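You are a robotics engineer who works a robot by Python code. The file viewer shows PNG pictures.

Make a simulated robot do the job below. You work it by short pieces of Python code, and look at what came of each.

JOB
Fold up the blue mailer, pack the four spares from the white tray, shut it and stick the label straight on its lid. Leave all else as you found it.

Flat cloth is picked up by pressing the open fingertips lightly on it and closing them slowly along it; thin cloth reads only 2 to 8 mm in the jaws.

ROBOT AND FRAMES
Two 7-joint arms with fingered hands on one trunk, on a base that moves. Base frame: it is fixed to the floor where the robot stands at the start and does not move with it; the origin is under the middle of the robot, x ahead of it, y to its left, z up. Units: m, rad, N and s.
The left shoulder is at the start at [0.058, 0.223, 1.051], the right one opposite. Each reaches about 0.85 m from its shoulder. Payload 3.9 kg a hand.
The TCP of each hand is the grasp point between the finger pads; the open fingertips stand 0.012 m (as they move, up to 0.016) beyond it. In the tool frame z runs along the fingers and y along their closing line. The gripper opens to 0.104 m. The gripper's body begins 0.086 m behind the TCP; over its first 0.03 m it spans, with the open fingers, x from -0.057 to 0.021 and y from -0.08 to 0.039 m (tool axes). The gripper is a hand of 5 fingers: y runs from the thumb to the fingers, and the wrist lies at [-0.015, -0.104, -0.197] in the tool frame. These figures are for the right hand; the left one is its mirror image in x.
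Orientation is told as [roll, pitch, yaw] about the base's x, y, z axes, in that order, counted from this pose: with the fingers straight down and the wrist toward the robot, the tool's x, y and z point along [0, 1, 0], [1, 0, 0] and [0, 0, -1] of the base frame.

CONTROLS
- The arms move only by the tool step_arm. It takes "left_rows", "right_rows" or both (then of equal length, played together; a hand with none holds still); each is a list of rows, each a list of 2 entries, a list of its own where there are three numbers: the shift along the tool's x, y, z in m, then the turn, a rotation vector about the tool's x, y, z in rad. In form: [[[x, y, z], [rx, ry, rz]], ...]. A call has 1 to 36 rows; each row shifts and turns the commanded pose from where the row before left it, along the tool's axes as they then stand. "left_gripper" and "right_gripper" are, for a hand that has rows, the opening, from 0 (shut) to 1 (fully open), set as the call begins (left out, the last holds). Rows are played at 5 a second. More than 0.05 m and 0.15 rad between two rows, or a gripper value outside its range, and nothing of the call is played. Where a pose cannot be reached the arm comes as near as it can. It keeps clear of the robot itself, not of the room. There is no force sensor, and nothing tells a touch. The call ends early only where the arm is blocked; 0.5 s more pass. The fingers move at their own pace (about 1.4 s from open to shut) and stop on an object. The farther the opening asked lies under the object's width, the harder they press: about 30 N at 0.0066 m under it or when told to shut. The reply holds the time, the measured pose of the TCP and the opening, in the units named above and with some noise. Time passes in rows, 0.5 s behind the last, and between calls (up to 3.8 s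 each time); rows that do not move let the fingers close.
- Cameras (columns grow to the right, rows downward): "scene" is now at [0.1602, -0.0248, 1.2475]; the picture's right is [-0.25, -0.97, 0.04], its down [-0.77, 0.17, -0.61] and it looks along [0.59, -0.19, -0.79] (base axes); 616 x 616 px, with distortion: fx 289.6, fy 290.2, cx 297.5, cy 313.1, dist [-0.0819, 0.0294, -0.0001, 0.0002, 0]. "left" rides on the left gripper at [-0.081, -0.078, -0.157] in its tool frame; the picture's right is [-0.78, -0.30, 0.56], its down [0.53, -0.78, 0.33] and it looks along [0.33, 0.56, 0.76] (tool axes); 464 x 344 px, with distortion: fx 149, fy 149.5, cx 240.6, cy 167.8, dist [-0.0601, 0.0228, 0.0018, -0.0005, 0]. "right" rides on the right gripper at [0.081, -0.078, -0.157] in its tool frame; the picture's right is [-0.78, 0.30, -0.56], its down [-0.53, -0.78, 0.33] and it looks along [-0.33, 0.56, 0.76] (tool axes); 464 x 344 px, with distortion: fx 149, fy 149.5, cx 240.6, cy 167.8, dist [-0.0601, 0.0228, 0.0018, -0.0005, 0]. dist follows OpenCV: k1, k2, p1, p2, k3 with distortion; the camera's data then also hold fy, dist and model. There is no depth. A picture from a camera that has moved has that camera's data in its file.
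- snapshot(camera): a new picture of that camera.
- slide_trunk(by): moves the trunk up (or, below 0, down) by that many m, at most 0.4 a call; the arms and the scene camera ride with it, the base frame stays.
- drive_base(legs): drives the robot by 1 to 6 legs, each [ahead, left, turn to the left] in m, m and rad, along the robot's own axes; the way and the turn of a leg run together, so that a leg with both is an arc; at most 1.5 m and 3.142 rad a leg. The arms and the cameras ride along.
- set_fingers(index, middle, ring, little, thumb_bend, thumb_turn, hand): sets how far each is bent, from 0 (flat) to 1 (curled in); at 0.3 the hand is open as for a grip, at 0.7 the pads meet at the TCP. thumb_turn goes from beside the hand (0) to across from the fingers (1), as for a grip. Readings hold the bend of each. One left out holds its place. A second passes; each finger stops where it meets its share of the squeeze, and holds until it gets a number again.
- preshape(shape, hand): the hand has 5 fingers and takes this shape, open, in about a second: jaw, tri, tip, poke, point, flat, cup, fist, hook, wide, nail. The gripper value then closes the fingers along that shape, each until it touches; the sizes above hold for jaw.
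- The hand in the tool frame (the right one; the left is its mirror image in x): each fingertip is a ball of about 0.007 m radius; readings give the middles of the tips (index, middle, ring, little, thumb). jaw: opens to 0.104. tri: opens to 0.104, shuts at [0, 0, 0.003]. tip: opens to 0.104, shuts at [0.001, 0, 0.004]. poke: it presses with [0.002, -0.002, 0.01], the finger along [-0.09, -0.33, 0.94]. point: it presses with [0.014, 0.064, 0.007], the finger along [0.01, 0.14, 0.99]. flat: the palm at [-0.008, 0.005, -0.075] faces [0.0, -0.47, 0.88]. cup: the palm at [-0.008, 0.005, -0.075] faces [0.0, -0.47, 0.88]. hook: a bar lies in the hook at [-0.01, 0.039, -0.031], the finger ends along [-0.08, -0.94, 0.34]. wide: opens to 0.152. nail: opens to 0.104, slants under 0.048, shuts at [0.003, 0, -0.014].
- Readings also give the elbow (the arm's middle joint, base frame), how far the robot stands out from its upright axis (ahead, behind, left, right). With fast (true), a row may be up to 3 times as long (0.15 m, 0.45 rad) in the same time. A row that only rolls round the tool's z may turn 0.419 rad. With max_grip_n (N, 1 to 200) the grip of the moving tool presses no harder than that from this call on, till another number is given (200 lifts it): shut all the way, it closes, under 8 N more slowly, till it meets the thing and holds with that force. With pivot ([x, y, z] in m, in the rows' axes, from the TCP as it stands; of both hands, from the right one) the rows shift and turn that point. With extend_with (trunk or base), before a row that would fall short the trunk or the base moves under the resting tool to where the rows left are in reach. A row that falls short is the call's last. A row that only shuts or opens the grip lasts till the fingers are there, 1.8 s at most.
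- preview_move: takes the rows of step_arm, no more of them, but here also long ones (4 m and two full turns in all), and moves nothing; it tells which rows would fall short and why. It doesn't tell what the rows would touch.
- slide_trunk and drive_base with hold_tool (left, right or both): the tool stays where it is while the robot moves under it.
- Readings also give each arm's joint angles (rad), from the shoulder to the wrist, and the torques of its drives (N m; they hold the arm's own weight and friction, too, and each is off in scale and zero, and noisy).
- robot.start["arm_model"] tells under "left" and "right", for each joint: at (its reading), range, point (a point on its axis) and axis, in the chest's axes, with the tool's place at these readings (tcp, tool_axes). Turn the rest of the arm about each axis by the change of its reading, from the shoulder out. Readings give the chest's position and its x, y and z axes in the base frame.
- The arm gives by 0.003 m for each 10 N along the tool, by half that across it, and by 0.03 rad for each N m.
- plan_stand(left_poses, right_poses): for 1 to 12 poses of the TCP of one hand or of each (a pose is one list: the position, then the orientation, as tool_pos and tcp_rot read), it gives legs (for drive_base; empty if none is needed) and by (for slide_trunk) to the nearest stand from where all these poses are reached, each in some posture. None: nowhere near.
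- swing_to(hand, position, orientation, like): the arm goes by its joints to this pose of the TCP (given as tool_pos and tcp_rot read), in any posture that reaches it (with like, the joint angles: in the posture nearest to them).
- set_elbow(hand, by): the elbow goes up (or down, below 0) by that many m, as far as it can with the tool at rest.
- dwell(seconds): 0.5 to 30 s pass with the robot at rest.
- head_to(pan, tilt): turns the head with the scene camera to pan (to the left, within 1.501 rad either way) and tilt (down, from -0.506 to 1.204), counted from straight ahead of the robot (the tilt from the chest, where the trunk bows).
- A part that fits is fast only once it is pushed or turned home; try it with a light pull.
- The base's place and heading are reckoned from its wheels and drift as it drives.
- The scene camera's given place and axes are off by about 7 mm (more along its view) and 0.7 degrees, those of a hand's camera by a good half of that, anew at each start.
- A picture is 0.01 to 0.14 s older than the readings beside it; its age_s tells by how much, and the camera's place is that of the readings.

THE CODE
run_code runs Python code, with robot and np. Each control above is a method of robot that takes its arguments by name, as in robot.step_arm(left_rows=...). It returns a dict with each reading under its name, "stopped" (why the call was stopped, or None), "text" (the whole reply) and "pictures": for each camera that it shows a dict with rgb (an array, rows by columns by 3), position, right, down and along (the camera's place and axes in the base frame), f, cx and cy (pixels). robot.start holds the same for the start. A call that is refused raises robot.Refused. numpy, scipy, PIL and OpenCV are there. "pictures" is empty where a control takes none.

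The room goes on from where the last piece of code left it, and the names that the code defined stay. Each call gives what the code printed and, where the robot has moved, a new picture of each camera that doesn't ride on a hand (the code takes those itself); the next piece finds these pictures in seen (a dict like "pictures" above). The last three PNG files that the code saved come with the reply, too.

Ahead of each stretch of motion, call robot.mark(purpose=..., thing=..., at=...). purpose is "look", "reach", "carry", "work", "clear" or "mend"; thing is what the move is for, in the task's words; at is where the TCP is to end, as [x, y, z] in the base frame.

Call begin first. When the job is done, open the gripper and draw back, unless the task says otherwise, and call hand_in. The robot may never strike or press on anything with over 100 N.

Request:
begin()

```text
The code runs in /workdir/runs/start0.
time: 0.0
left_tool_pos: [0.5276, 0.0214, 1.0684]
left_tcp_rot: [0.002, 0.001, 0.001]
left_width: 0.1037
left_shape: jaw
left_bend: [0.3, 0.3, 0.3, 0.3, 0.3, 0.97]
left_fingertips: [[-0.0053, 0.057, 0.0032], [0.0109, 0.0589, 0.0042], [0.0278, 0.0603, 0.0002], [0.0426, 0.0573, -0.0189], [0.0007, -0.0588, 0.002]]
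left_joint angles: [2.035, 0.326, -1.251, 1.625, -1.897, 1.78, -1.929]
left_joint torques: [14.49, 0.71, 6.7, -1.59, -0.6, -0.39, 0.01]
left_elbow: [0.3571, 0.307, 1.1504]
right_tool_pos: [0.4317, -0.3968, 1.0159]
right_tcp_rot: [-0.001, 0.003, 0.001]
right_width: 0.1037
right_shape: jaw
right_bend: [0.3, 0.3, 0.3, 0.3, 0.3, 0.97]
right_fingertips: [[0.0064, 0.0578, 0.0029], [-0.0108, 0.059, 0.0046], [-0.0277, 0.0596, -0.0003], [-0.0424, 0.0569, -0.0192], [0.0002, -0.0589, 0.0023]]
right_joint angles: [1.075, 1.304, -0.188, 2.037, 1.374, -1.758, 0.504]
right_joint torques: [8.51, 7.3, 5.33, -0.44, -0.39, 0.67, -0.01]
right_elbow: [0.1425, -0.5384, 1.0111]
trunk travel left (down, up): [-0.175, 0.216]
robot x, y, heading: [-0.002, 0.0007, -0.003]
stands out: [0.604, 0.424, 0.378, 0.614]
chest position: [0.0197, -0.0018, 1.0566]
chest axes: [[0.9858, 0.0003, -0.1682], [0.0, 1.0, 0.0017], [0.1682, -0.0017, 0.9858]]
head pan, tilt: [-0.258, 0.747]
at 0 s; pictures: scene
```

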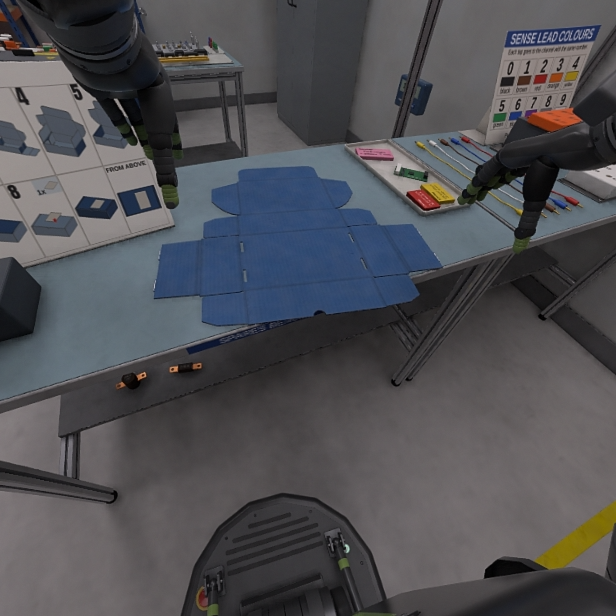

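```python
from PIL import Image
import cv2, json
print(robot.start.keys())
for k,v in robot.start.items():
    if k not in ('pictures','text'): print(k, v)
def save(p,name,scale=1,crop=None):
    im=Image.fromarray(np.asarray(p['rgb'],dtype=np.uint8))
    if crop: im=im.crop(crop)
    if scale!=1: im=im.resize((int(im.width*scale),int(im.height*scale)),Image.LANCZOS)
    im.save(name)
P0=robot.start['pictures']['scene']
print({k:v for k,v in P0.items() if k!='rgb'})
save(P0,'s0.png',2)
r=robot.snapshot(camera='left'); PL=r['pictures']['left']; save(PL,'l0.png',2)
r=robot.snapshot(camera='right'); PR=r['pictures']['right']; save(PR,'r0.png',2)
print({k:v for k,v in PL.items() if k!='rgb'})
print(r['text'])
```

```text
dict_keys(['stopped', 'text', 'time', 'left_tool_pos', 'left_tcp_rot', 'left_width', 'left_shape', 'left_bend', 'left_fingertips', 'left_joint angles', 'left_joint torques', 'left_elbow', 'right_tool_pos', 'right_tcp_rot', 'right_width', 'right_shape', 'right_bend', 'right_fingertips', 'right_joint angles', 'right_joint torques', 'right_elbow', 'trunk travel left (down, up)', 'robot x, y, heading', 'stands out', 'chest position', 'chest axes', 'head pan, tilt', 'pictures', 'arm_model'])
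stopped None
time 0.0
left_tool_pos [0.5276, 0.0214, 1.0684]
left_tcp_rot [0.002, 0.001, 0.001]
left_width 0.1037
left_shape jaw
left_bend [0.3, 0.3, 0.3, 0.3, 0.3, 0.97]
left_fingertips [[-0.0053, 0.057, 0.0032], [0.0109, 0.0589, 0.0042], [0.0278, 0.0603, 0.0002], [0.0426, 0.0573, -0.0189], [0.0007, -0.0588, 0.002]]
left_joint angles [2.035, 0.326, -1.251, 1.625, -1.897, 1.78, -1.929]
left_joint torques [14.49, 0.71, 6.7, -1.59, -0.6, -0.39, 0.01]
left_elbow [0.3571, 0.307, 1.1504]
right_tool_pos [0.4317, -0.3968, 1.0159]
right_tcp_rot [-0.001, 0.003, 0.001]
right_width 0.1037
right_shape jaw
right_bend [0.3, 0.3, 0.3, 0.3, 0.3, 0.97]
right_fingertips [[0.0064, 0.0578, 0.0029], [-0.0108, 0.059, 0.0046], [-0.0277, 0.0596, -0.0003], [-0.0424, 0.0569, -0.0192], [0.0002, -0.0589, 0.0023]]
right_joint angles [1.075, 1.304, -0.188, 2.037, 1.374, -1.758, 0.504]
right_joint torques [8.51, 7.3, 5.33, -0.44, -0.39, 0.67, -0.01]
right_elbow [0.1425, -0.5384, 1.0111]
trunk travel left (down, up) [-0.175, 0.216]
robot x, y, heading [-0.002, 0.0007, -0.003]
stands out [0.604, 0.424, 0.378, 0.614]
chest position [0.0197, -0.0018, 1.0566]
chest axes [[0.9858, 0.0003, -0.1682], [0.0, 1.0, 0.0017], [0.1682, -0.0017, 0.9858]]
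head pan, tilt [-0.258, 0.747]
arm_model {'left': {'at': [2.0347, 0.32603, -1.25192, 1.62577, -1.897, 1.77954, -1.92929], 'range': [[-1.15192, 2.96706], [-0.40143, 2.56563], [-2.56563, 2.56563], [0.03491, 2.51327], [-2.86234, 2.86234], [-2.00713, 2.00713], [-3.00197, 3.00197]], 'point': [[0.0382, 0.1553, 0.0002], [0.0382, 0.2248, 0.0], [0.1215, 0.2564, 0.0418], [0.3182, 0.312, 0.1475], [0.3434, 0.2288, 0.1946], [0.3607, 0.0406, 0.2757], [0.4008, 0.0405, 0.238]], 'axis': [[-0.0003, -1.0, 0.0017], [-0.4489, 0.0016, 0.8936], [-0.8466, -0.3208, -0.4247], [0.5159, -0.2984, -0.803], [-0.0842, 0.9152, -0.3942], [0.6422, 0.3523, 0.6808], [-0.7279, 0.0019, 0.6857]], 'slides': [False, False, False, False, False, False, False], 'tcp': [0.4969, 0.0251, 0.0989], 'tool_axes': [[0.0004, 1.0, -0.0024], [0.9857, 0.0, 0.1687], [0.1687, -0.0024, -0.9857]]}, 'right': {'at': [1.07547, 1.30376, -0.18902, 2.03645, 1.37392, -1.75755, 0.50527], 'range': [[-1.15192, 2.96706], [-0.40143, 2.56563], [-2.56563, 2.56563], [0.03491, 2.51327], [-2.86234, 2.86234], [-2.00713, 2.00713], [-3.00197, 3.00197]], 'point': [[0.0381, -0.1518, 0.0007], [0.0381, -0.2213, 0.0008], [0.0609, -0.3161, -0.0114], [0.1267, -0.5363, -0.0241], [0.1804, -0.5068, 0.0534], [0.2738, -0.4084, 0.2079], [0.3138, -0.4085, 0.1702]], 'axis': [[-0.0003, -1.0, 0.0017], [-0.4739, -0.0013, -0.8806], [0.2322, -0.9648, -0.1235], [-0.7453, -0.258, 0.6148], [0.4542, 0.4786, 0.7514], [0.3329, -0.8735, 0.3551], [0.7276, -0.0016, -0.686]], 'slides': [False, False, False, False, False, False, False], 'tcp': [0.4099, -0.3938, 0.031], 'tool_axes': [[-0.001, 1.0, -0.0034], [0.9857, 0.0016, 0.1683], [0.1683, -0.0032, -0.9857]]}}
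{'position': array([ 0.1602, -0.0248,  1.2475]), 'right': array([-0.2511, -0.9671,  0.0412]), 'down': array([-0.771 ,  0.1741, -0.6126]), 'along': array([ 0.5853, -0.1856, -0.7893]), 'f': 289.6, 'cx': 297.5, 'cy': 313.1, 'fy': 290.2, 'dist': array([-0.0819,  0.0294, -0.0001,  0.0002,  0.    ]), 'model': 'radial', 'age_s': 0.045}
{'position': array([ 0.4508, -0.0603,  1.2261]), 'right': array([-0.2963, -0.7749, -0.5584]), 'down': array([-0.7769,  0.5356, -0.331 ]), 'along': array([ 0.5556,  0.3356, -0.7607]), 'f': 149.0, 'cx': 240.6, 'cy': 167.8, 'fy': 149.5, 'dist': array([-0.0601,  0.0228,  0.0018, -0.0005,  0.    ]), 'model': 'radial', 'age_s': 0.04}
taken
at 0 s; pictures: s0.png, l0.png, r0.png
```

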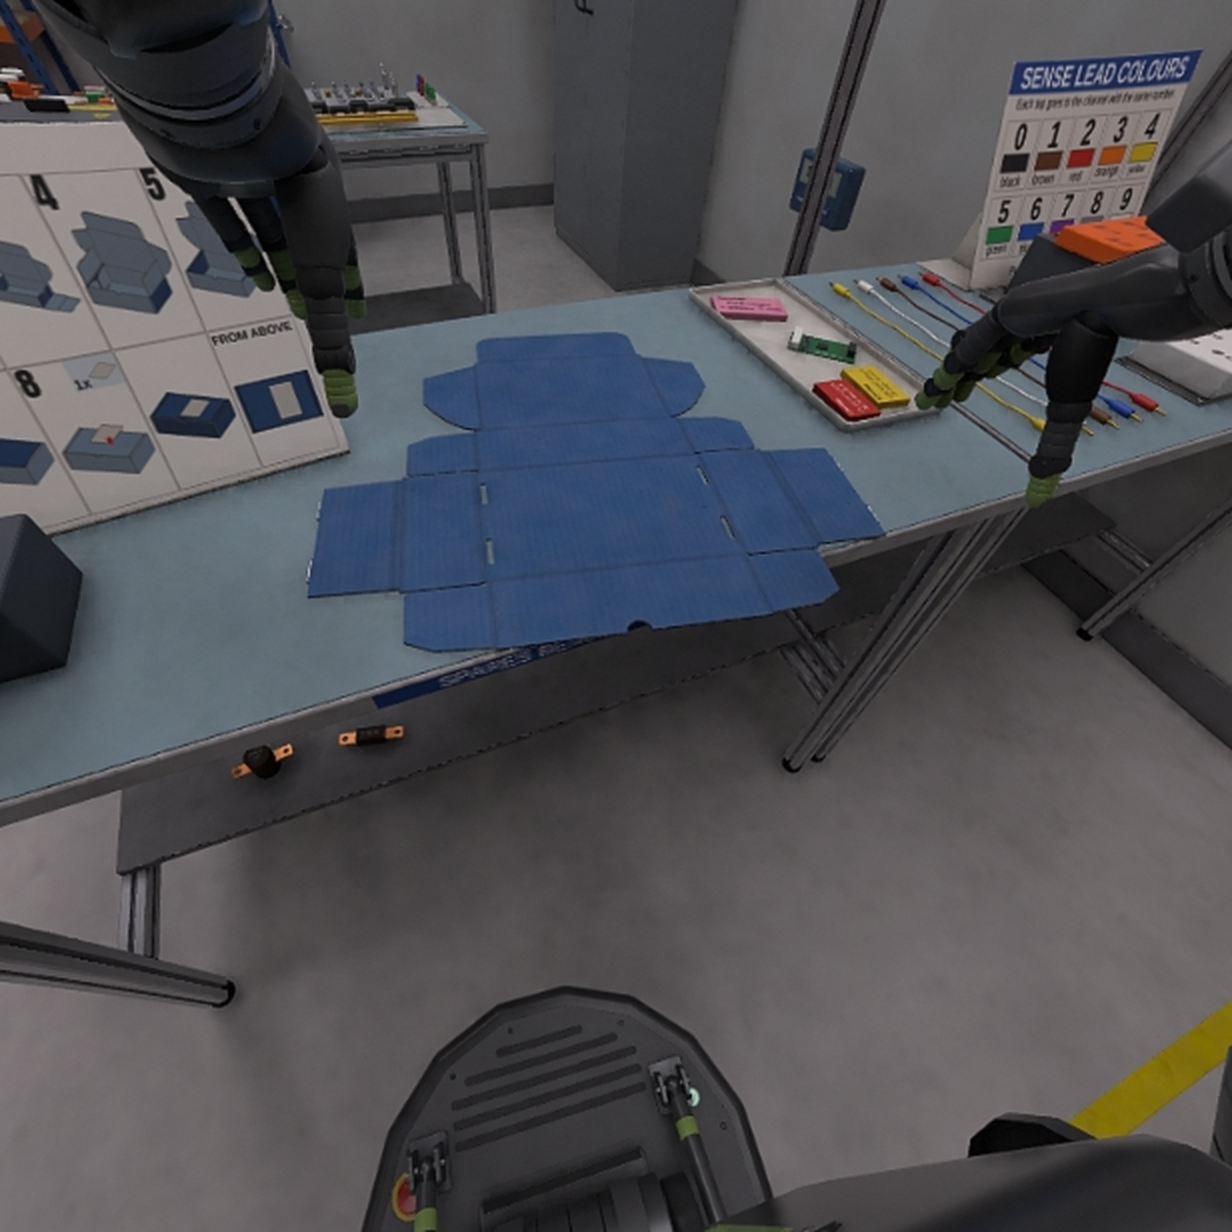

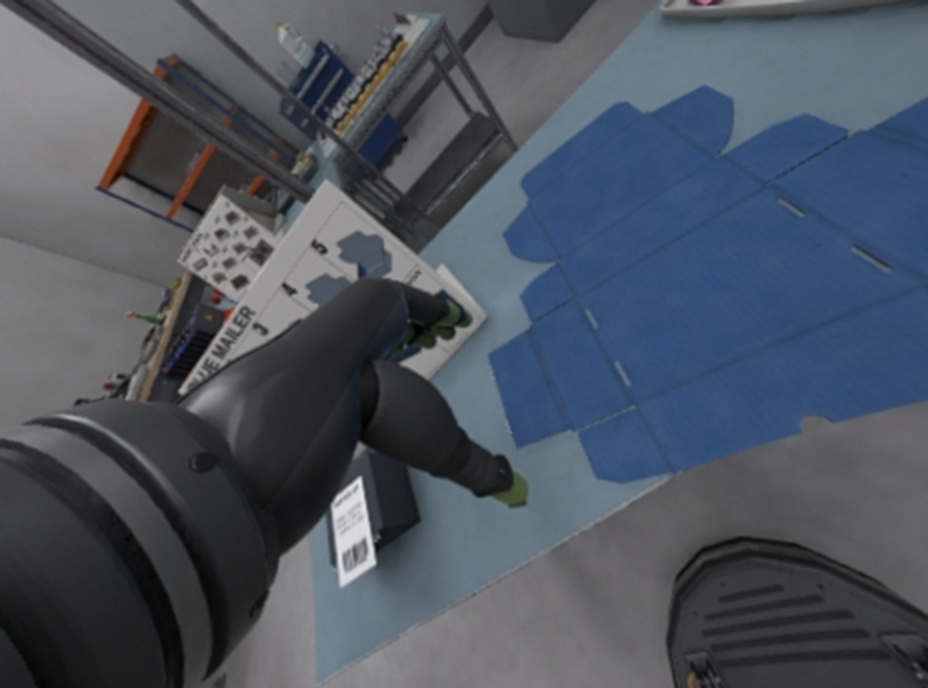

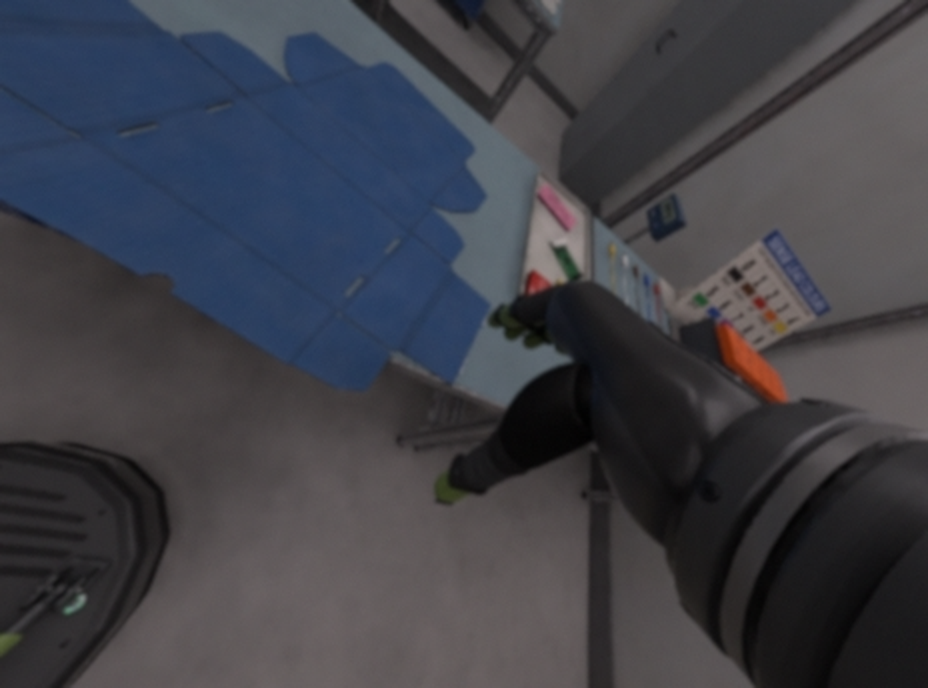

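```python
robot.mark(purpose="look", thing="folding instructions of the blue mailer", at=[0.5276,0.0214,1.0684])
r=robot.head_to(pan=0.45,tilt=0.45)
print(r['text'])
P1=r['pictures'].get('scene') or robot.snapshot(camera='scene')['pictures']['scene']
save(P1,'s1.png',2)
print({k:v for k,v in P1.items() if k!='rgb'})
```

```text
time: 1.5
left_tool_pos: [0.528, 0.0215, 1.0683]
left_tcp_rot: [0.002, 0.001, 0.001]
left_width: 0.1037
left_shape: jaw
left_bend: [0.3, 0.3, 0.3, 0.3, 0.3, 0.97]
left_fingertips: [[-0.0053, 0.057, 0.0032], [0.0109, 0.0589, 0.0042], [0.0278, 0.0603, 0.0002], [0.0426, 0.0573, -0.0189], [0.0007, -0.0588, 0.002]]
left_joint angles: [2.035, 0.325, -1.253, 1.623, -1.897, 1.78, -1.932]
left_joint torques: [14.4, 0.67, 6.59, -1.37, -0.59, -0.4, -0.01]
left_elbow: [0.3571, 0.307, 1.1504]
right_tool_pos: [0.432, -0.3968, 1.0159]
right_tcp_rot: [0.001, 0.004, 0.001]
right_width: 0.1037
right_shape: jaw
right_bend: [0.3, 0.3, 0.3, 0.3, 0.3, 0.97]
right_fingertips: [[0.0064, 0.0578, 0.0029], [-0.0108, 0.059, 0.0046], [-0.0277, 0.0596, -0.0003], [-0.0424, 0.0569, -0.0192], [0.0002, -0.0589, 0.0023]]
right_joint angles: [1.077, 1.302, -0.19, 2.035, 1.374, -1.759, 0.504]
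right_joint torques: [8.86, 6.58, 5.27, -0.5, -0.43, 0.66, 0.01]
right_elbow: [0.1425, -0.5384, 1.0111]
trunk travel left (down, up): [-0.175, 0.216]
robot x, y, heading: [-0.002, 0.0007, -0.003]
stands out: [0.605, 0.424, 0.378, 0.614]
chest position: [0.0197, -0.0018, 1.0566]
chest axes: [[0.9858, 0.0003, -0.1682], [0.0, 1.0, 0.0017], [0.1682, -0.0017, 0.9858]]
head pan, tilt: [0.449, 0.449]
{'position': array([0.1683, 0.0409, 1.2749]), 'right': array([ 0.4277, -0.9009, -0.0745]), 'down': array([-0.5369, -0.1869, -0.8227]), 'along': array([ 0.7272,  0.3918, -0.5636]), 'f': 289.6, 'cx': 297.5, 'cy': 313.1, 'fy': 290.2, 'dist': array([-0.0819,  0.0294, -0.0001,  0.0002,  0.    ]), 'model': 'radial', 'age_s': 0.049}
at 1 s; pictures: scene, s1.png
```

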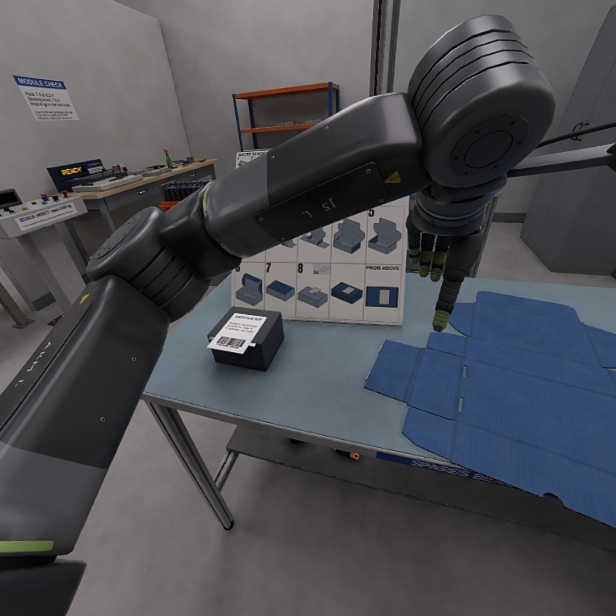

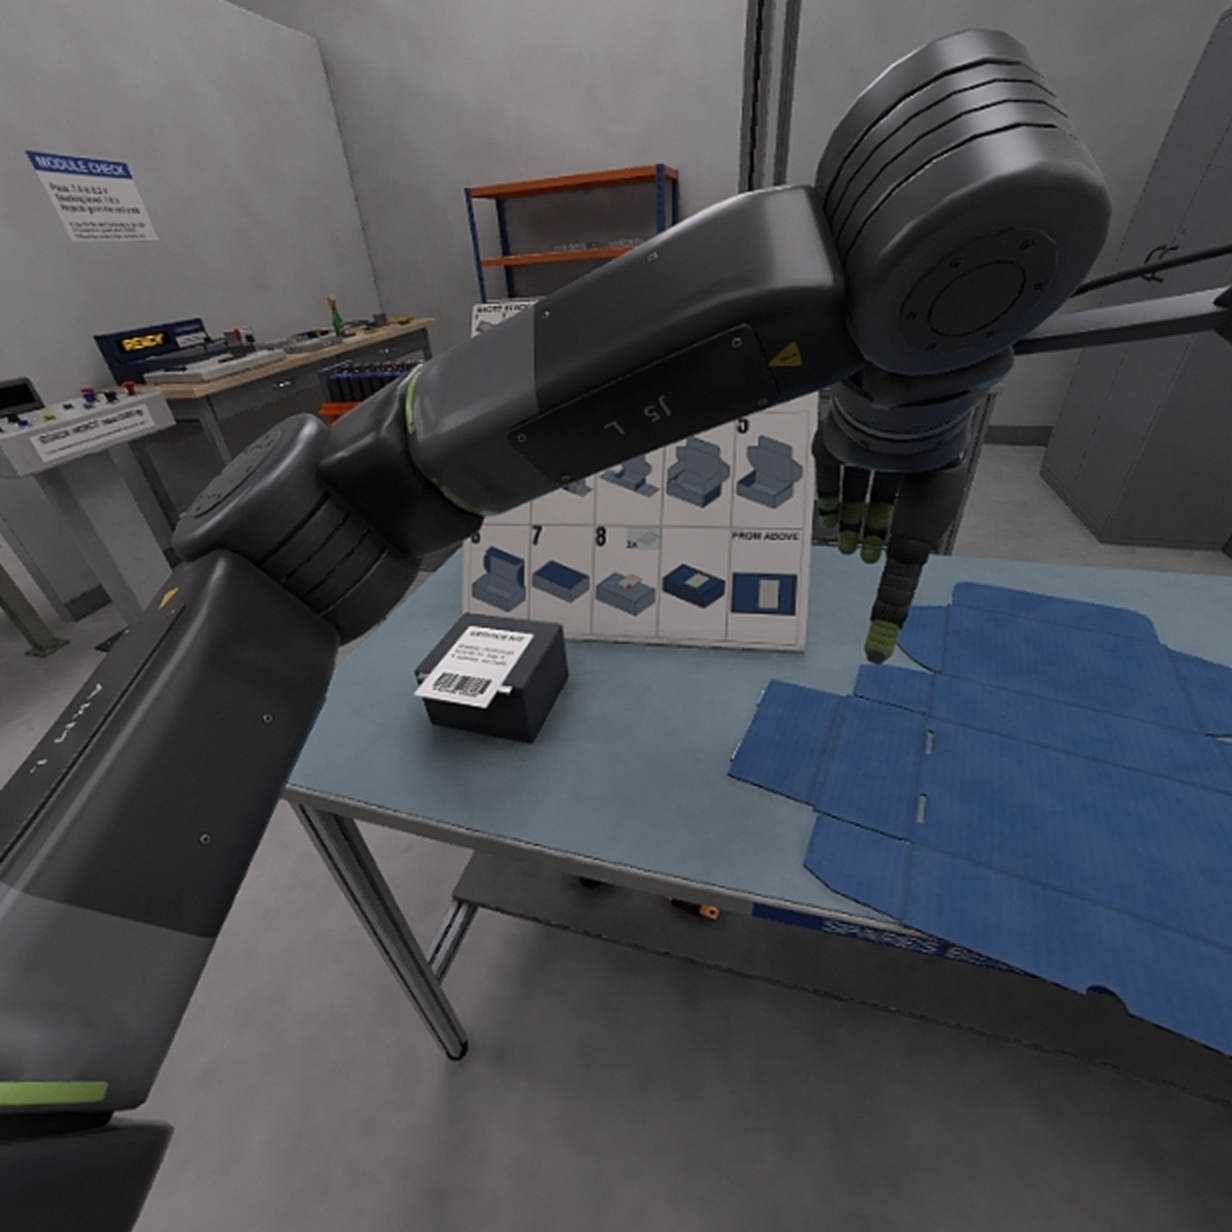

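```python
save(P1,'s1c.png',6,(220,190,420,330))
save(P0,'s0c.png',6,(0,60,190,270))
save(P1,'s1d.png',8,(195,295,305,385))
```

```text
at 1 s; pictures: s1c.png, s0c.png, s1d.png
```

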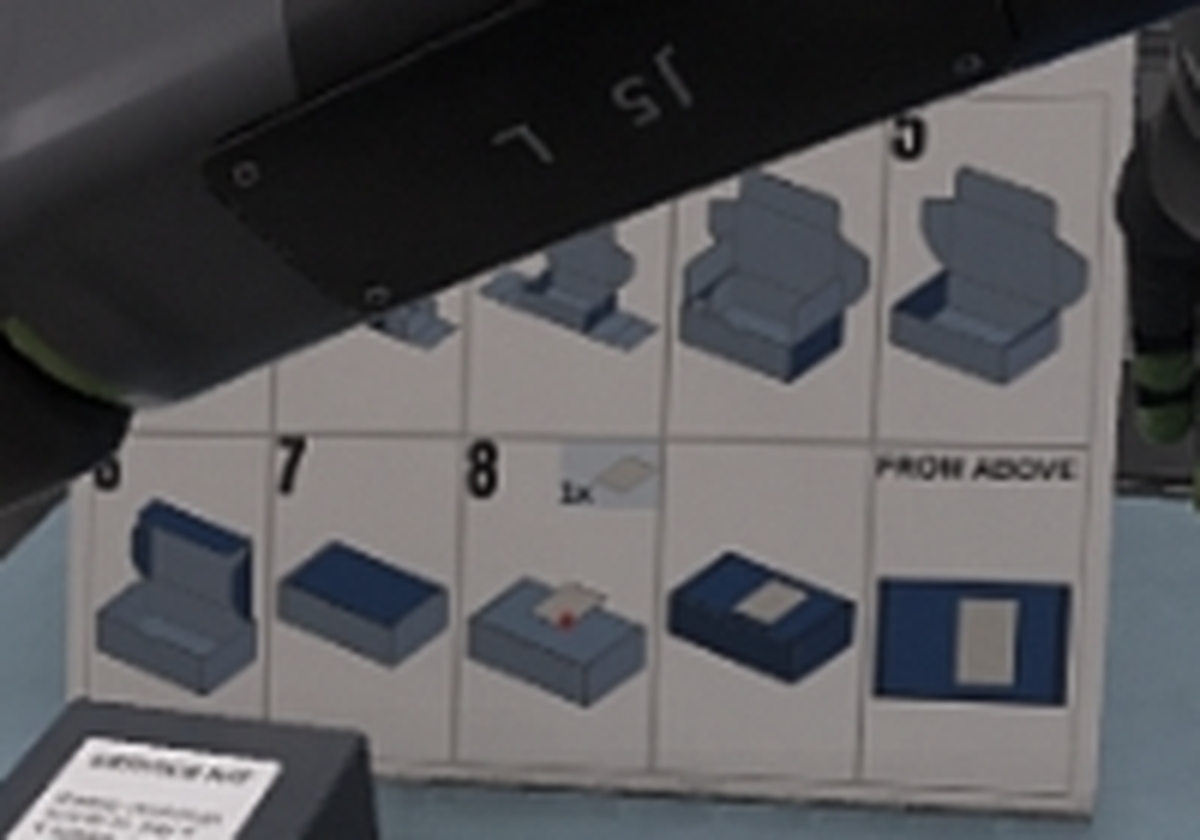

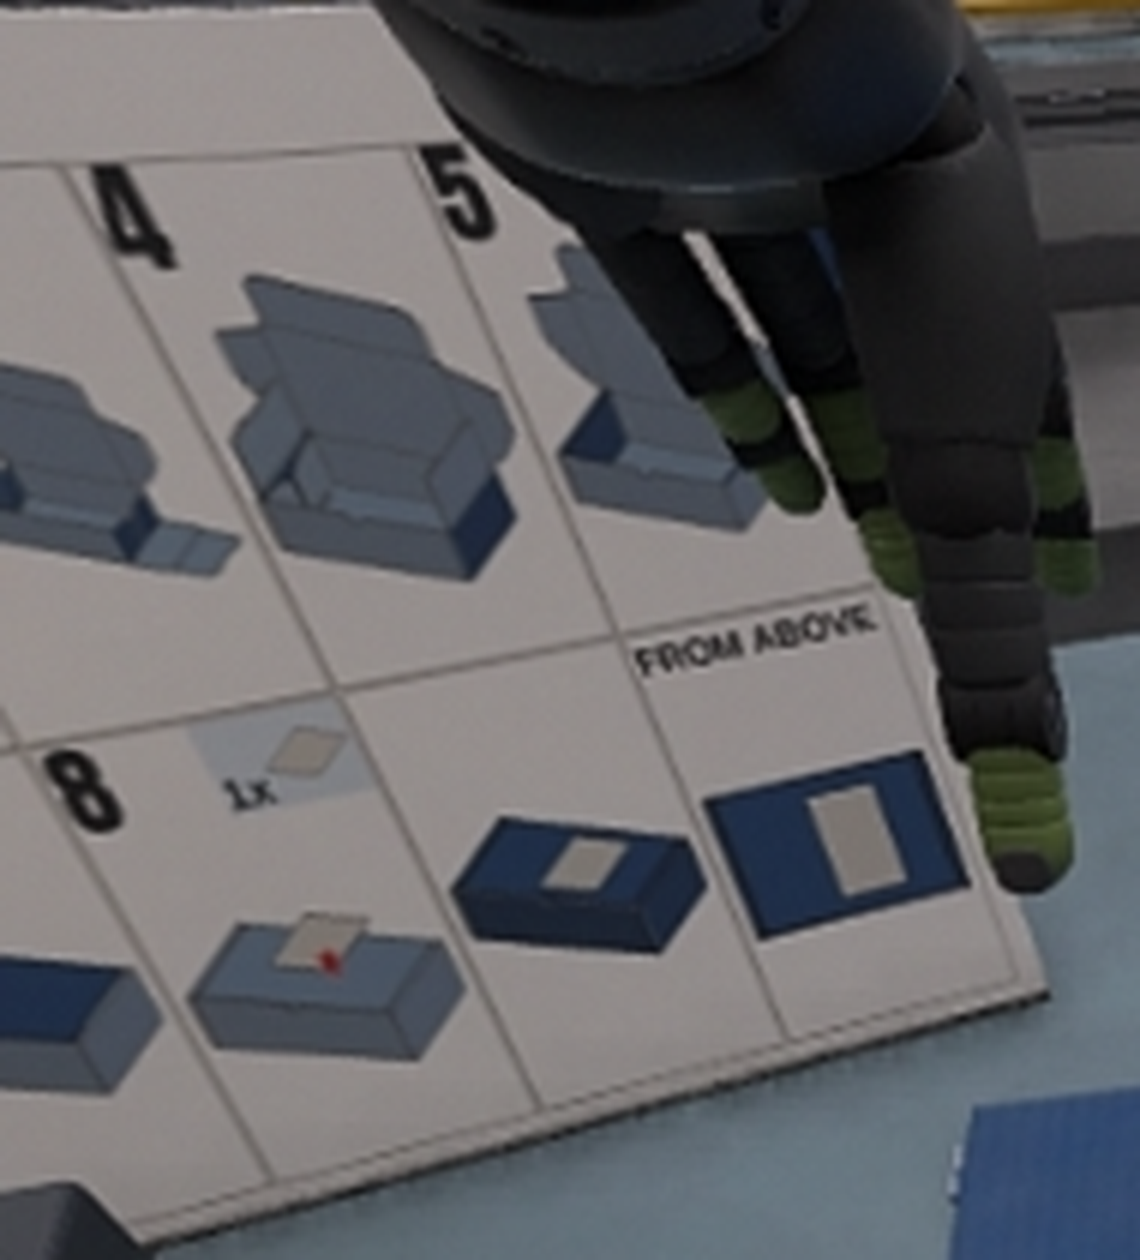

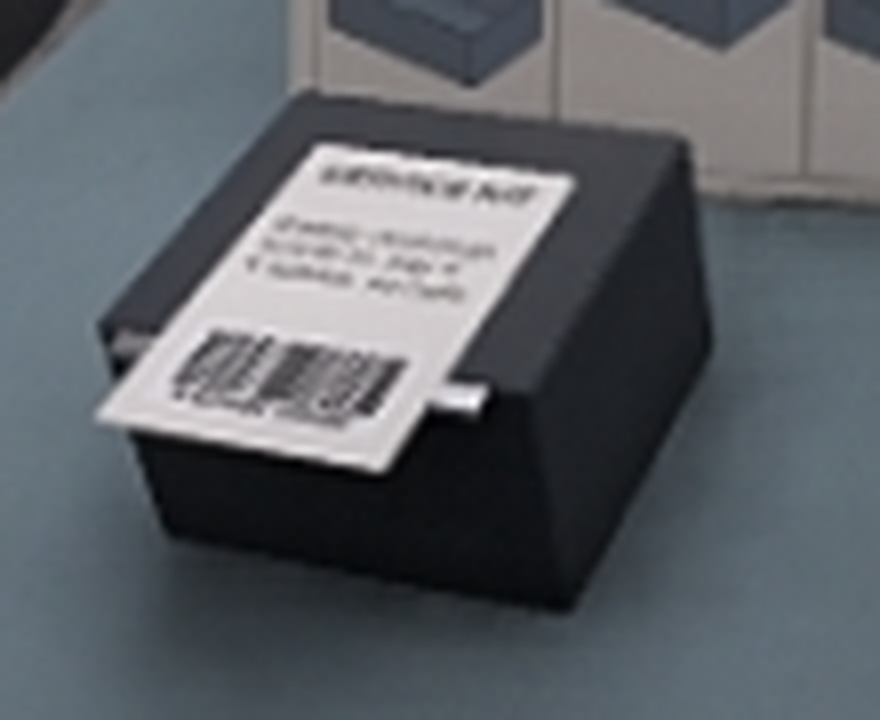

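```python
from scipy.spatial.transform import Rotation as Rot
def camK(p): return np.array([[p['f'],0,p['cx']],[0,p.get('fy',p['f']),p['cy']],[0,0,1.]])
def camR(p):
    M=np.array([p['right'],p['down'],p['along']]).T
    u,s,vt=np.linalg.svd(M); return u@vt
def ray(p,uv):
    uv=np.array(uv,float).reshape(-1,1,2)
    n=cv2.undistortPointsIter(uv,camK(p),np.array(p['dist'],float),None,None,(cv2.TERM_CRITERIA_COUNT|cv2.TERM_CRITERIA_EPS,100,1e-9)).reshape(-1,2)
    d=np.c_[n,np.ones(len(n))]@camR(p).T
    d/=np.linalg.norm(d,axis=1)[:,None]
    return d if len(d)>1 else d[0]
def proj(p,X):
    X=np.array(X,float).reshape(-1,3)
    c=(X-p['position'])@camR(p)
    x=c[:,0]/c[:,2]; y=c[:,1]/c[:,2]
    k1,k2,p1,p2,k3=p['dist']; r2=x*x+y*y
    f=1+k1*r2+k2*r2*r2+k3*r2**3
    xd=x*f+2*p1*x*y+p2*(r2+2*x*x); yd=y*f+p1*(r2+2*y*y)+2*p2*x*y
    o=np.c_[p['f']*xd+p['cx'],p.get('fy',p['f'])*yd+p['cy']]
    o[c[:,2]<=0]=-1e4
    return o
def onz(p,uv,z):
    d=ray(p,uv); d=d.reshape(-1,3)
    t=(z-p['position'][2])/d[:,2]
    o=p['position']+d*t[:,None]
    return o if len(o)>1 else o[0]
def tri(obs):
    A=np.zeros((3,3));b=np.zeros(3)
    for p,uv in obs:
        d=ray(p,uv);M=np.eye(3)-np.outer(d,d);A+=M;b+=M@p['position']
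    X=np.linalg.solve(A,b)
    return X,[np.round(proj(p,X)[0]-np.array(uv),1) for p,uv in obs]
np.set_printoptions(precision=4,suppress=True,linewidth=160)
h=lambda a,b:((a-0.5)/2,(b-0.5)/2)
print('notch',tri([(P0,h(639,627)),(P1,h(1105,995)),(PL,h(816,424)),(PR,h(155,281))]))
print('slot LF',tri([(P0,h(490,551)),(P1,h(921,808)),(PL,h(622,374)),(PR,h(139,130))]))
print('slot LB',tri([(P0,h(484,493)),(P1,h(929,742)),(PL,h(591,319)),(PR,h(218,108))]))
print('slot RF',tri([(P0,h(727,527)),(PL,h(872,259)),(PR,h(354,287))]))
print('slot RB',tri([(P0,h(702,476)),(PL,h(790,207)),(PR,h(394,246))]))
```

```text
notch (array([ 0.4426, -0.1593,  0.853 ]), [array([3. , 0.2]), array([-4.1, -3.1]), array([-0. ,  1.3]), array([ 0.6, -0.4])])
slot LF (array([ 0.5623, -0.0481,  0.849 ]), [array([3.4, 1.4]), array([-2.4, -1.6]), array([-0.2, -0.2]), array([-1.3, -1.6])])
slot LB (array([ 0.6462, -0.0536,  0.8499]), [array([3. , 1.8]), array([-2.2, -0.8]), array([ 0. , -0.2]), array([-0.6, -2.3])])
slot RF (array([ 0.546 , -0.2843,  0.8507]), [array([1.7, 1. ]), array([-1.4,  0.9]), array([ 0.3, -1.5])])
slot RB (array([ 0.6349, -0.2918,  0.846 ]), [array([1.4, 0.9]), array([-0.9,  0.5]), array([ 0.1, -1.1])])
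at 1 s; pictures: none, as the robot has not moved
```

```python
from PIL import ImageDraw
def rect(p,z,x0,x1,y0,y1,res=0.0007,grid=0.05,frame=None):
    # image: up = +x, left = +y
    xs=np.arange(x1,x0,-res); ys=np.arange(y1,y0,-res)
    YY,XX=np.meshgrid(ys,xs)
    X=np.c_[XX.ravel(),YY.ravel(),np.full(XX.size,z)]
    if frame is not None: X=frame(X)
    uv=proj(p,X).astype(np.float32)
    im=cv2.remap(np.asarray(p['rgb'],np.uint8),uv[:,0].reshape(XX.shape),uv[:,1].reshape(XX.shape),cv2.INTER_CUBIC)
    im=np.clip(im.astype(float)*1.5,0,255).astype(np.uint8)
    I=Image.fromarray(im); d=ImageDraw.Draw(I)
    if grid:
        for x in np.arange(np.ceil(x0/grid)*grid,x1,grid):
            v=(x1-x)/res; d.line([(0,v),(12,v)],fill=(255,255,0)); d.text((14,v-5),'%.2f'%x,fill=(255,255,0))
            for y in np.arange(np.ceil(y0/grid)*grid,y1,grid):
                u=(y1-y)/res; d.line([(u-3,v),(u+3,v)],fill=(255,255,0)); d.line([(u,v-3),(u,v+3)],fill=(255,255,0))
        for y in np.arange(np.ceil(y0/grid)*grid,y1,grid):
            u=(y1-y)/res; d.text((u-12,2),'%.2f'%y,fill=(255,255,0))
    return I
rect(P0,0.85,0.38,1.12,-0.75,0.25).save('a.png')
rect(PL,0.85,0.38,1.12,-0.75,0.25).save('b.png')
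rect(PR,0.85,0.38,1.12,-0.75,0.25).save('c.png')
```

```text
at 1 s; pictures: a.png, b.png, c.png
```

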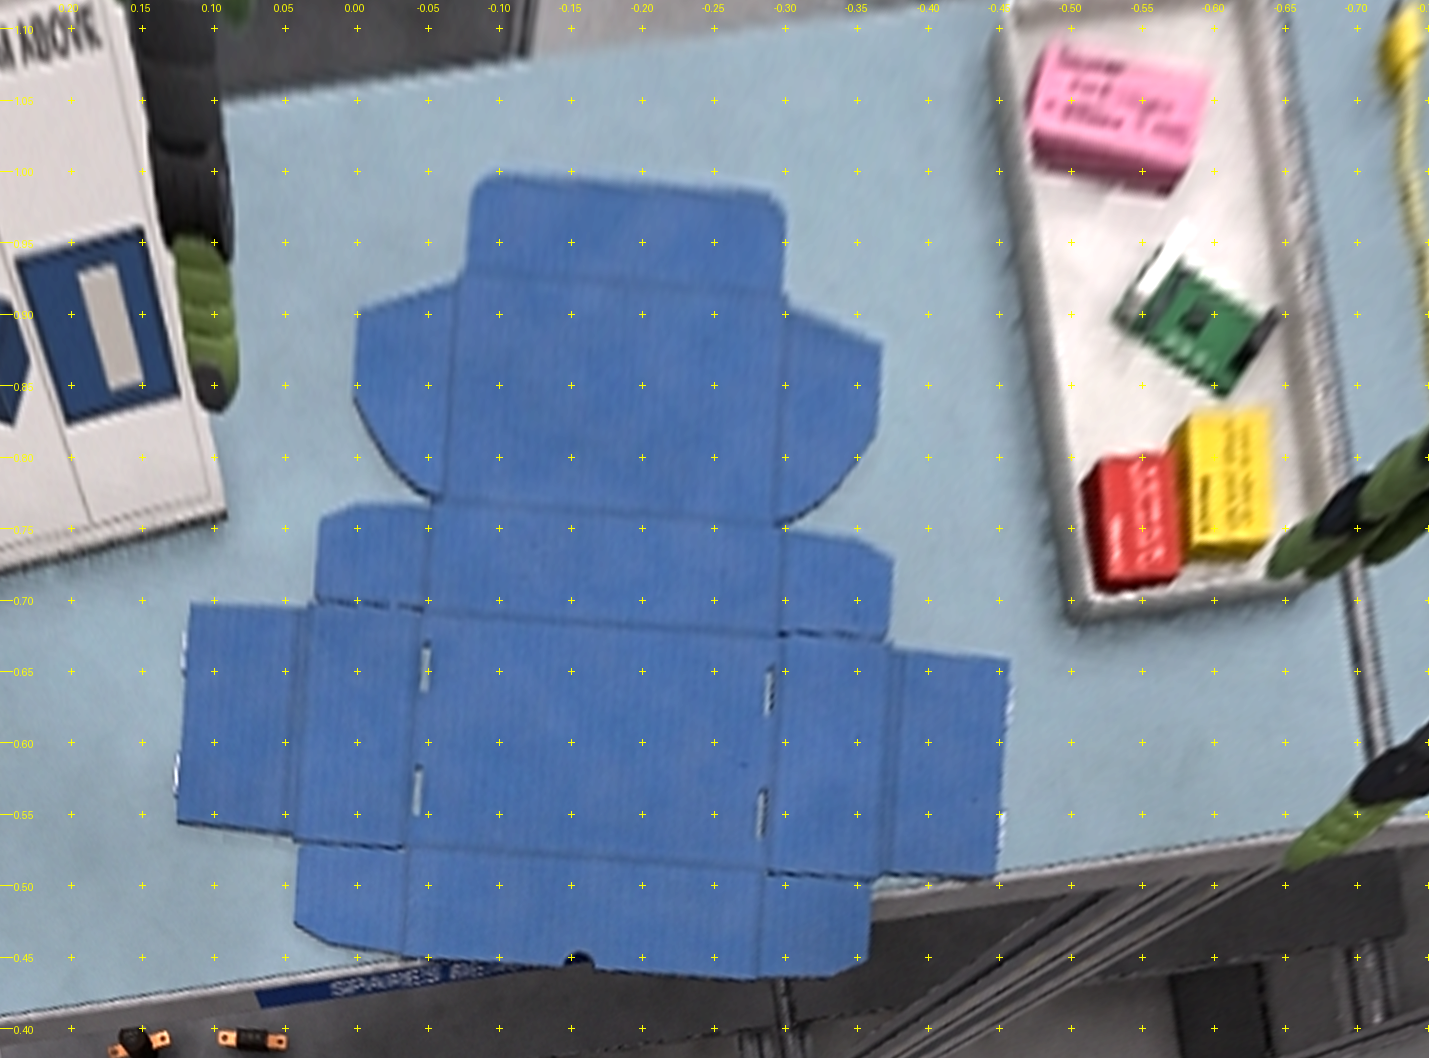

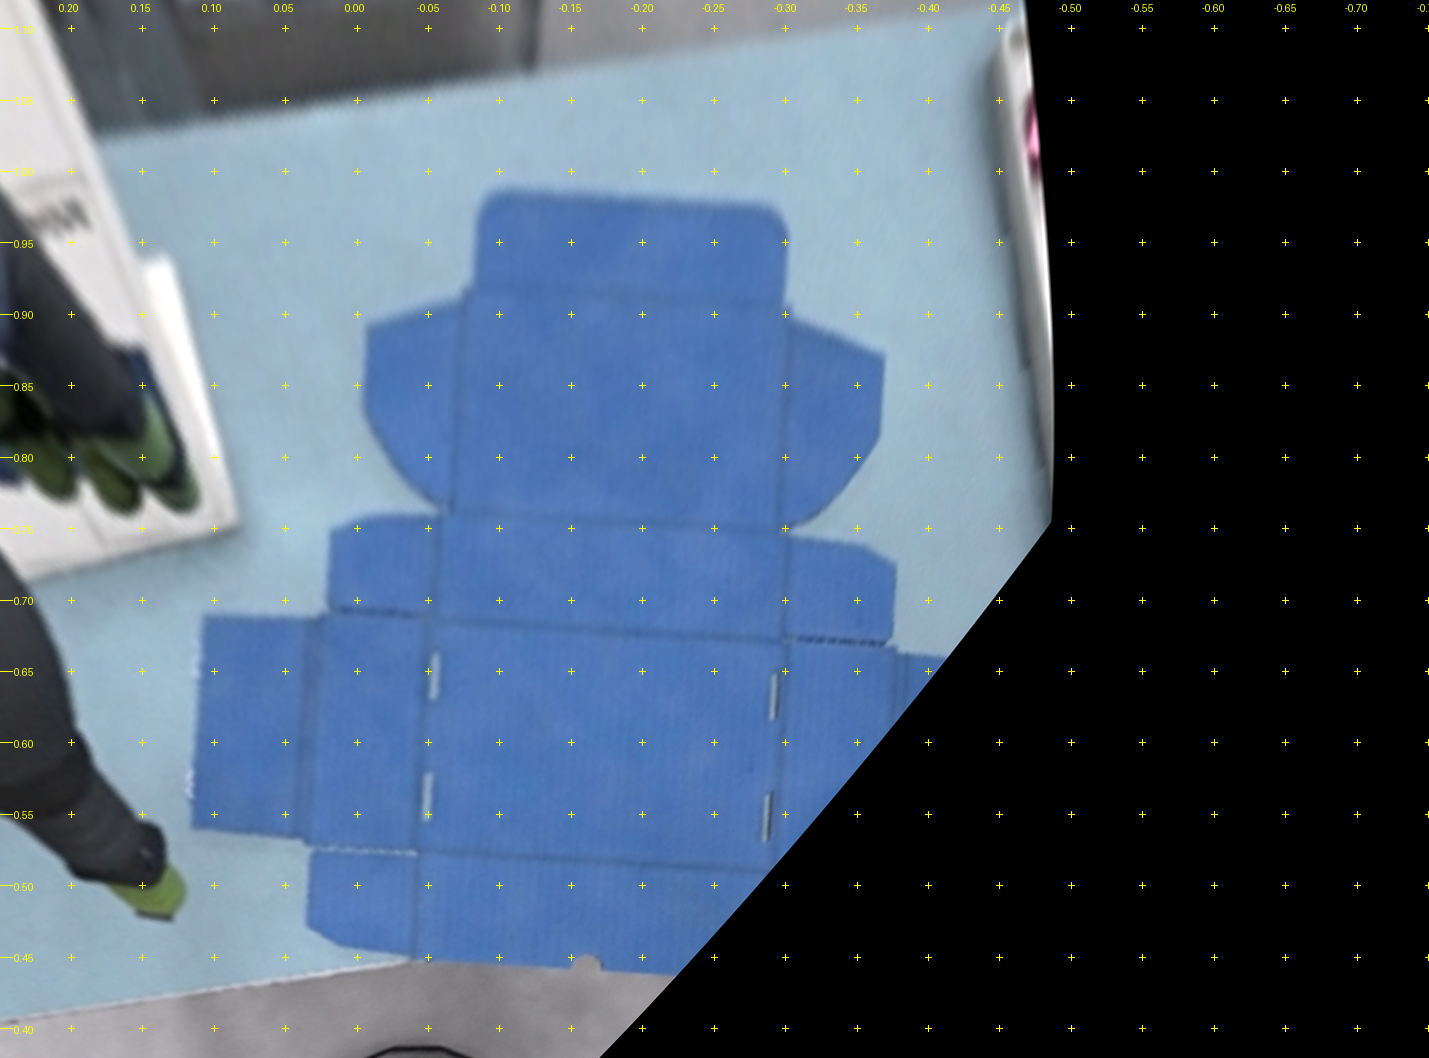

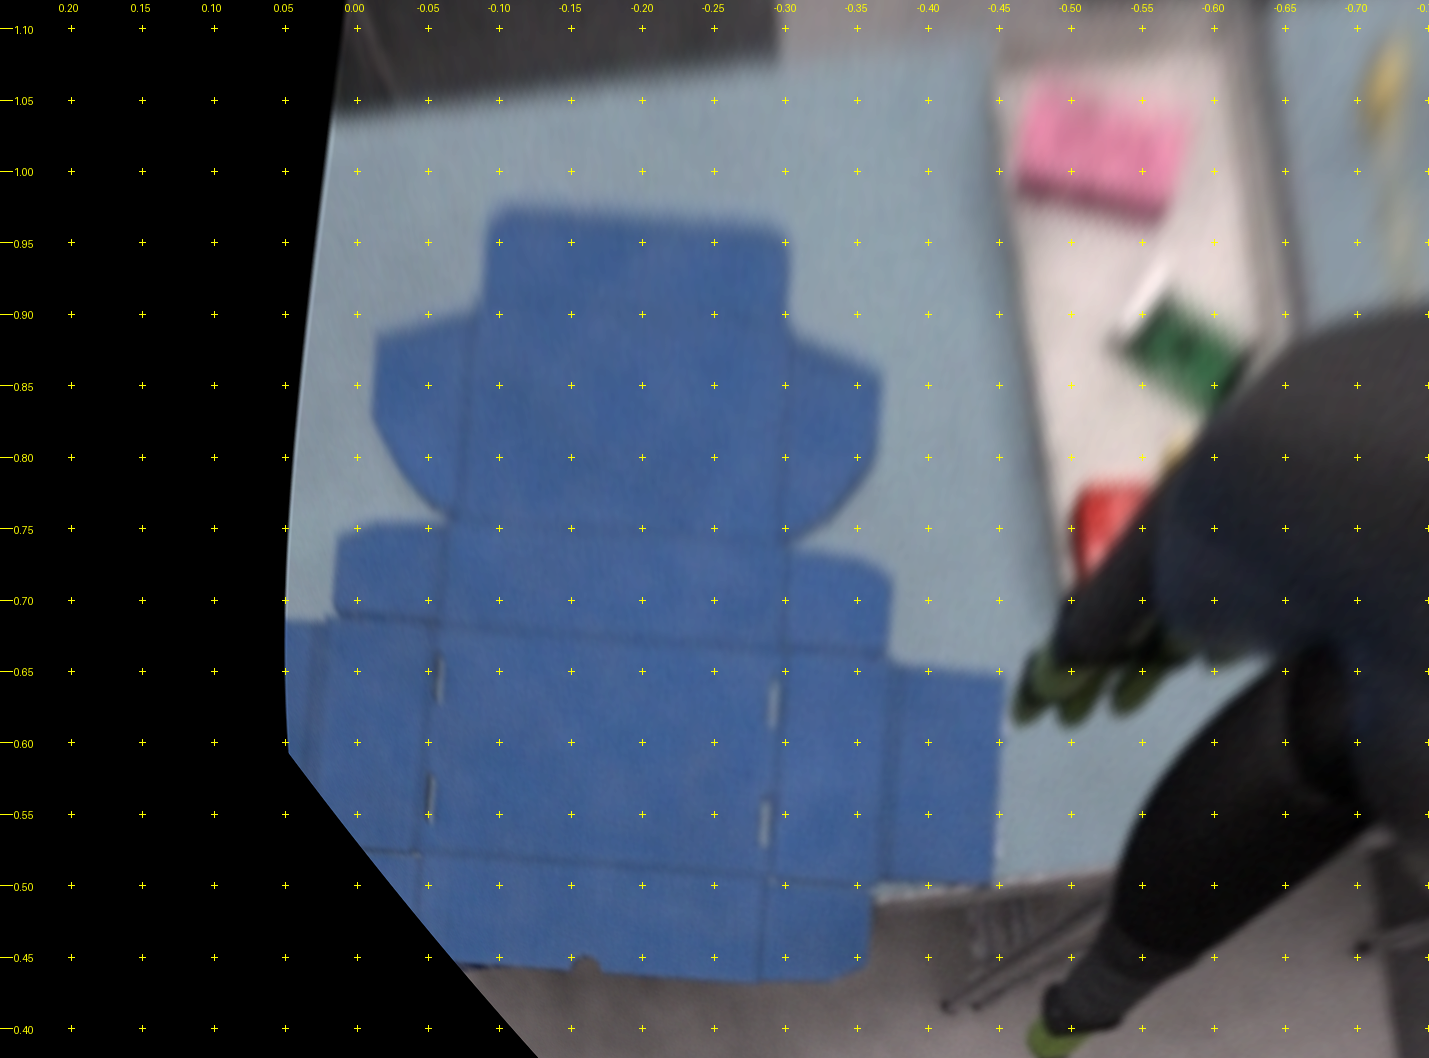

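```python
def crop(p,name,box,scale,gain=1.4,grid=10):
    a=np.clip(np.asarray(p['rgb'],float)*gain,0,255).astype(np.uint8)
    im=Image.fromarray(a).crop(box); im=im.resize((im.width*scale,im.height*scale),Image.BICUBIC)
    d=ImageDraw.Draw(im)
    if grid:
        for x in range((box[0]//grid+1)*grid,box[2],grid):
            u=(x-box[0]+0.5)*scale; d.line([(u,0),(u,6)],fill=(255,255,0)); d.text((u-8,8),str(x),fill=(255,255,0))
        for y in range((box[1]//grid+1)*grid,box[3],grid):
            v=(y-box[1]+0.5)*scale; d.line([(0,v),(6,v)],fill=(255,255,0)); d.text((8,v-5),str(y),fill=(255,255,0))
    if name: im.save(name)
    return im
crop(P0,'a.png',(140,155,300,335),7)
crop(P0,'b.png',(290,130,480,325),7)
crop(P1,'c.png',(350,230,520,470),5)
for z in (0.15,0.25,0.35):
    print(z,'base tip',onz(P0,(283,493),z),'shelf',onz(P0,(60,437),z),onz(P0,(395,322),z))
print('legs',onz(P0,(114,496),0),onz(P0,(396,383),0))
print(tri([(P0,(60,437)),(P1,(227,449))]))
```

```text
0.15 base tip [ 0.2587 -0.0476  0.15  ] shelf [0.6141 0.7024 0.15  ] [ 0.8181 -0.7277  0.15  ]
0.25 base tip [ 0.2497 -0.0455  0.25  ] shelf [0.5728 0.6361 0.25  ] [ 0.7581 -0.6637  0.25  ]
0.35 base tip [ 0.2407 -0.0434  0.35  ] shelf [0.5314 0.5699 0.35  ] [ 0.6982 -0.5996  0.35  ]
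legs [0.4063 0.5616 0.    ] [ 0.579  -0.6676  0.    ]
(array([0.4881, 0.5021, 0.4523]), [array([-0.1,  0.4]), array([ 0.2, -0.3])])
at 1 s; pictures: a.png, b.png, c.png
```

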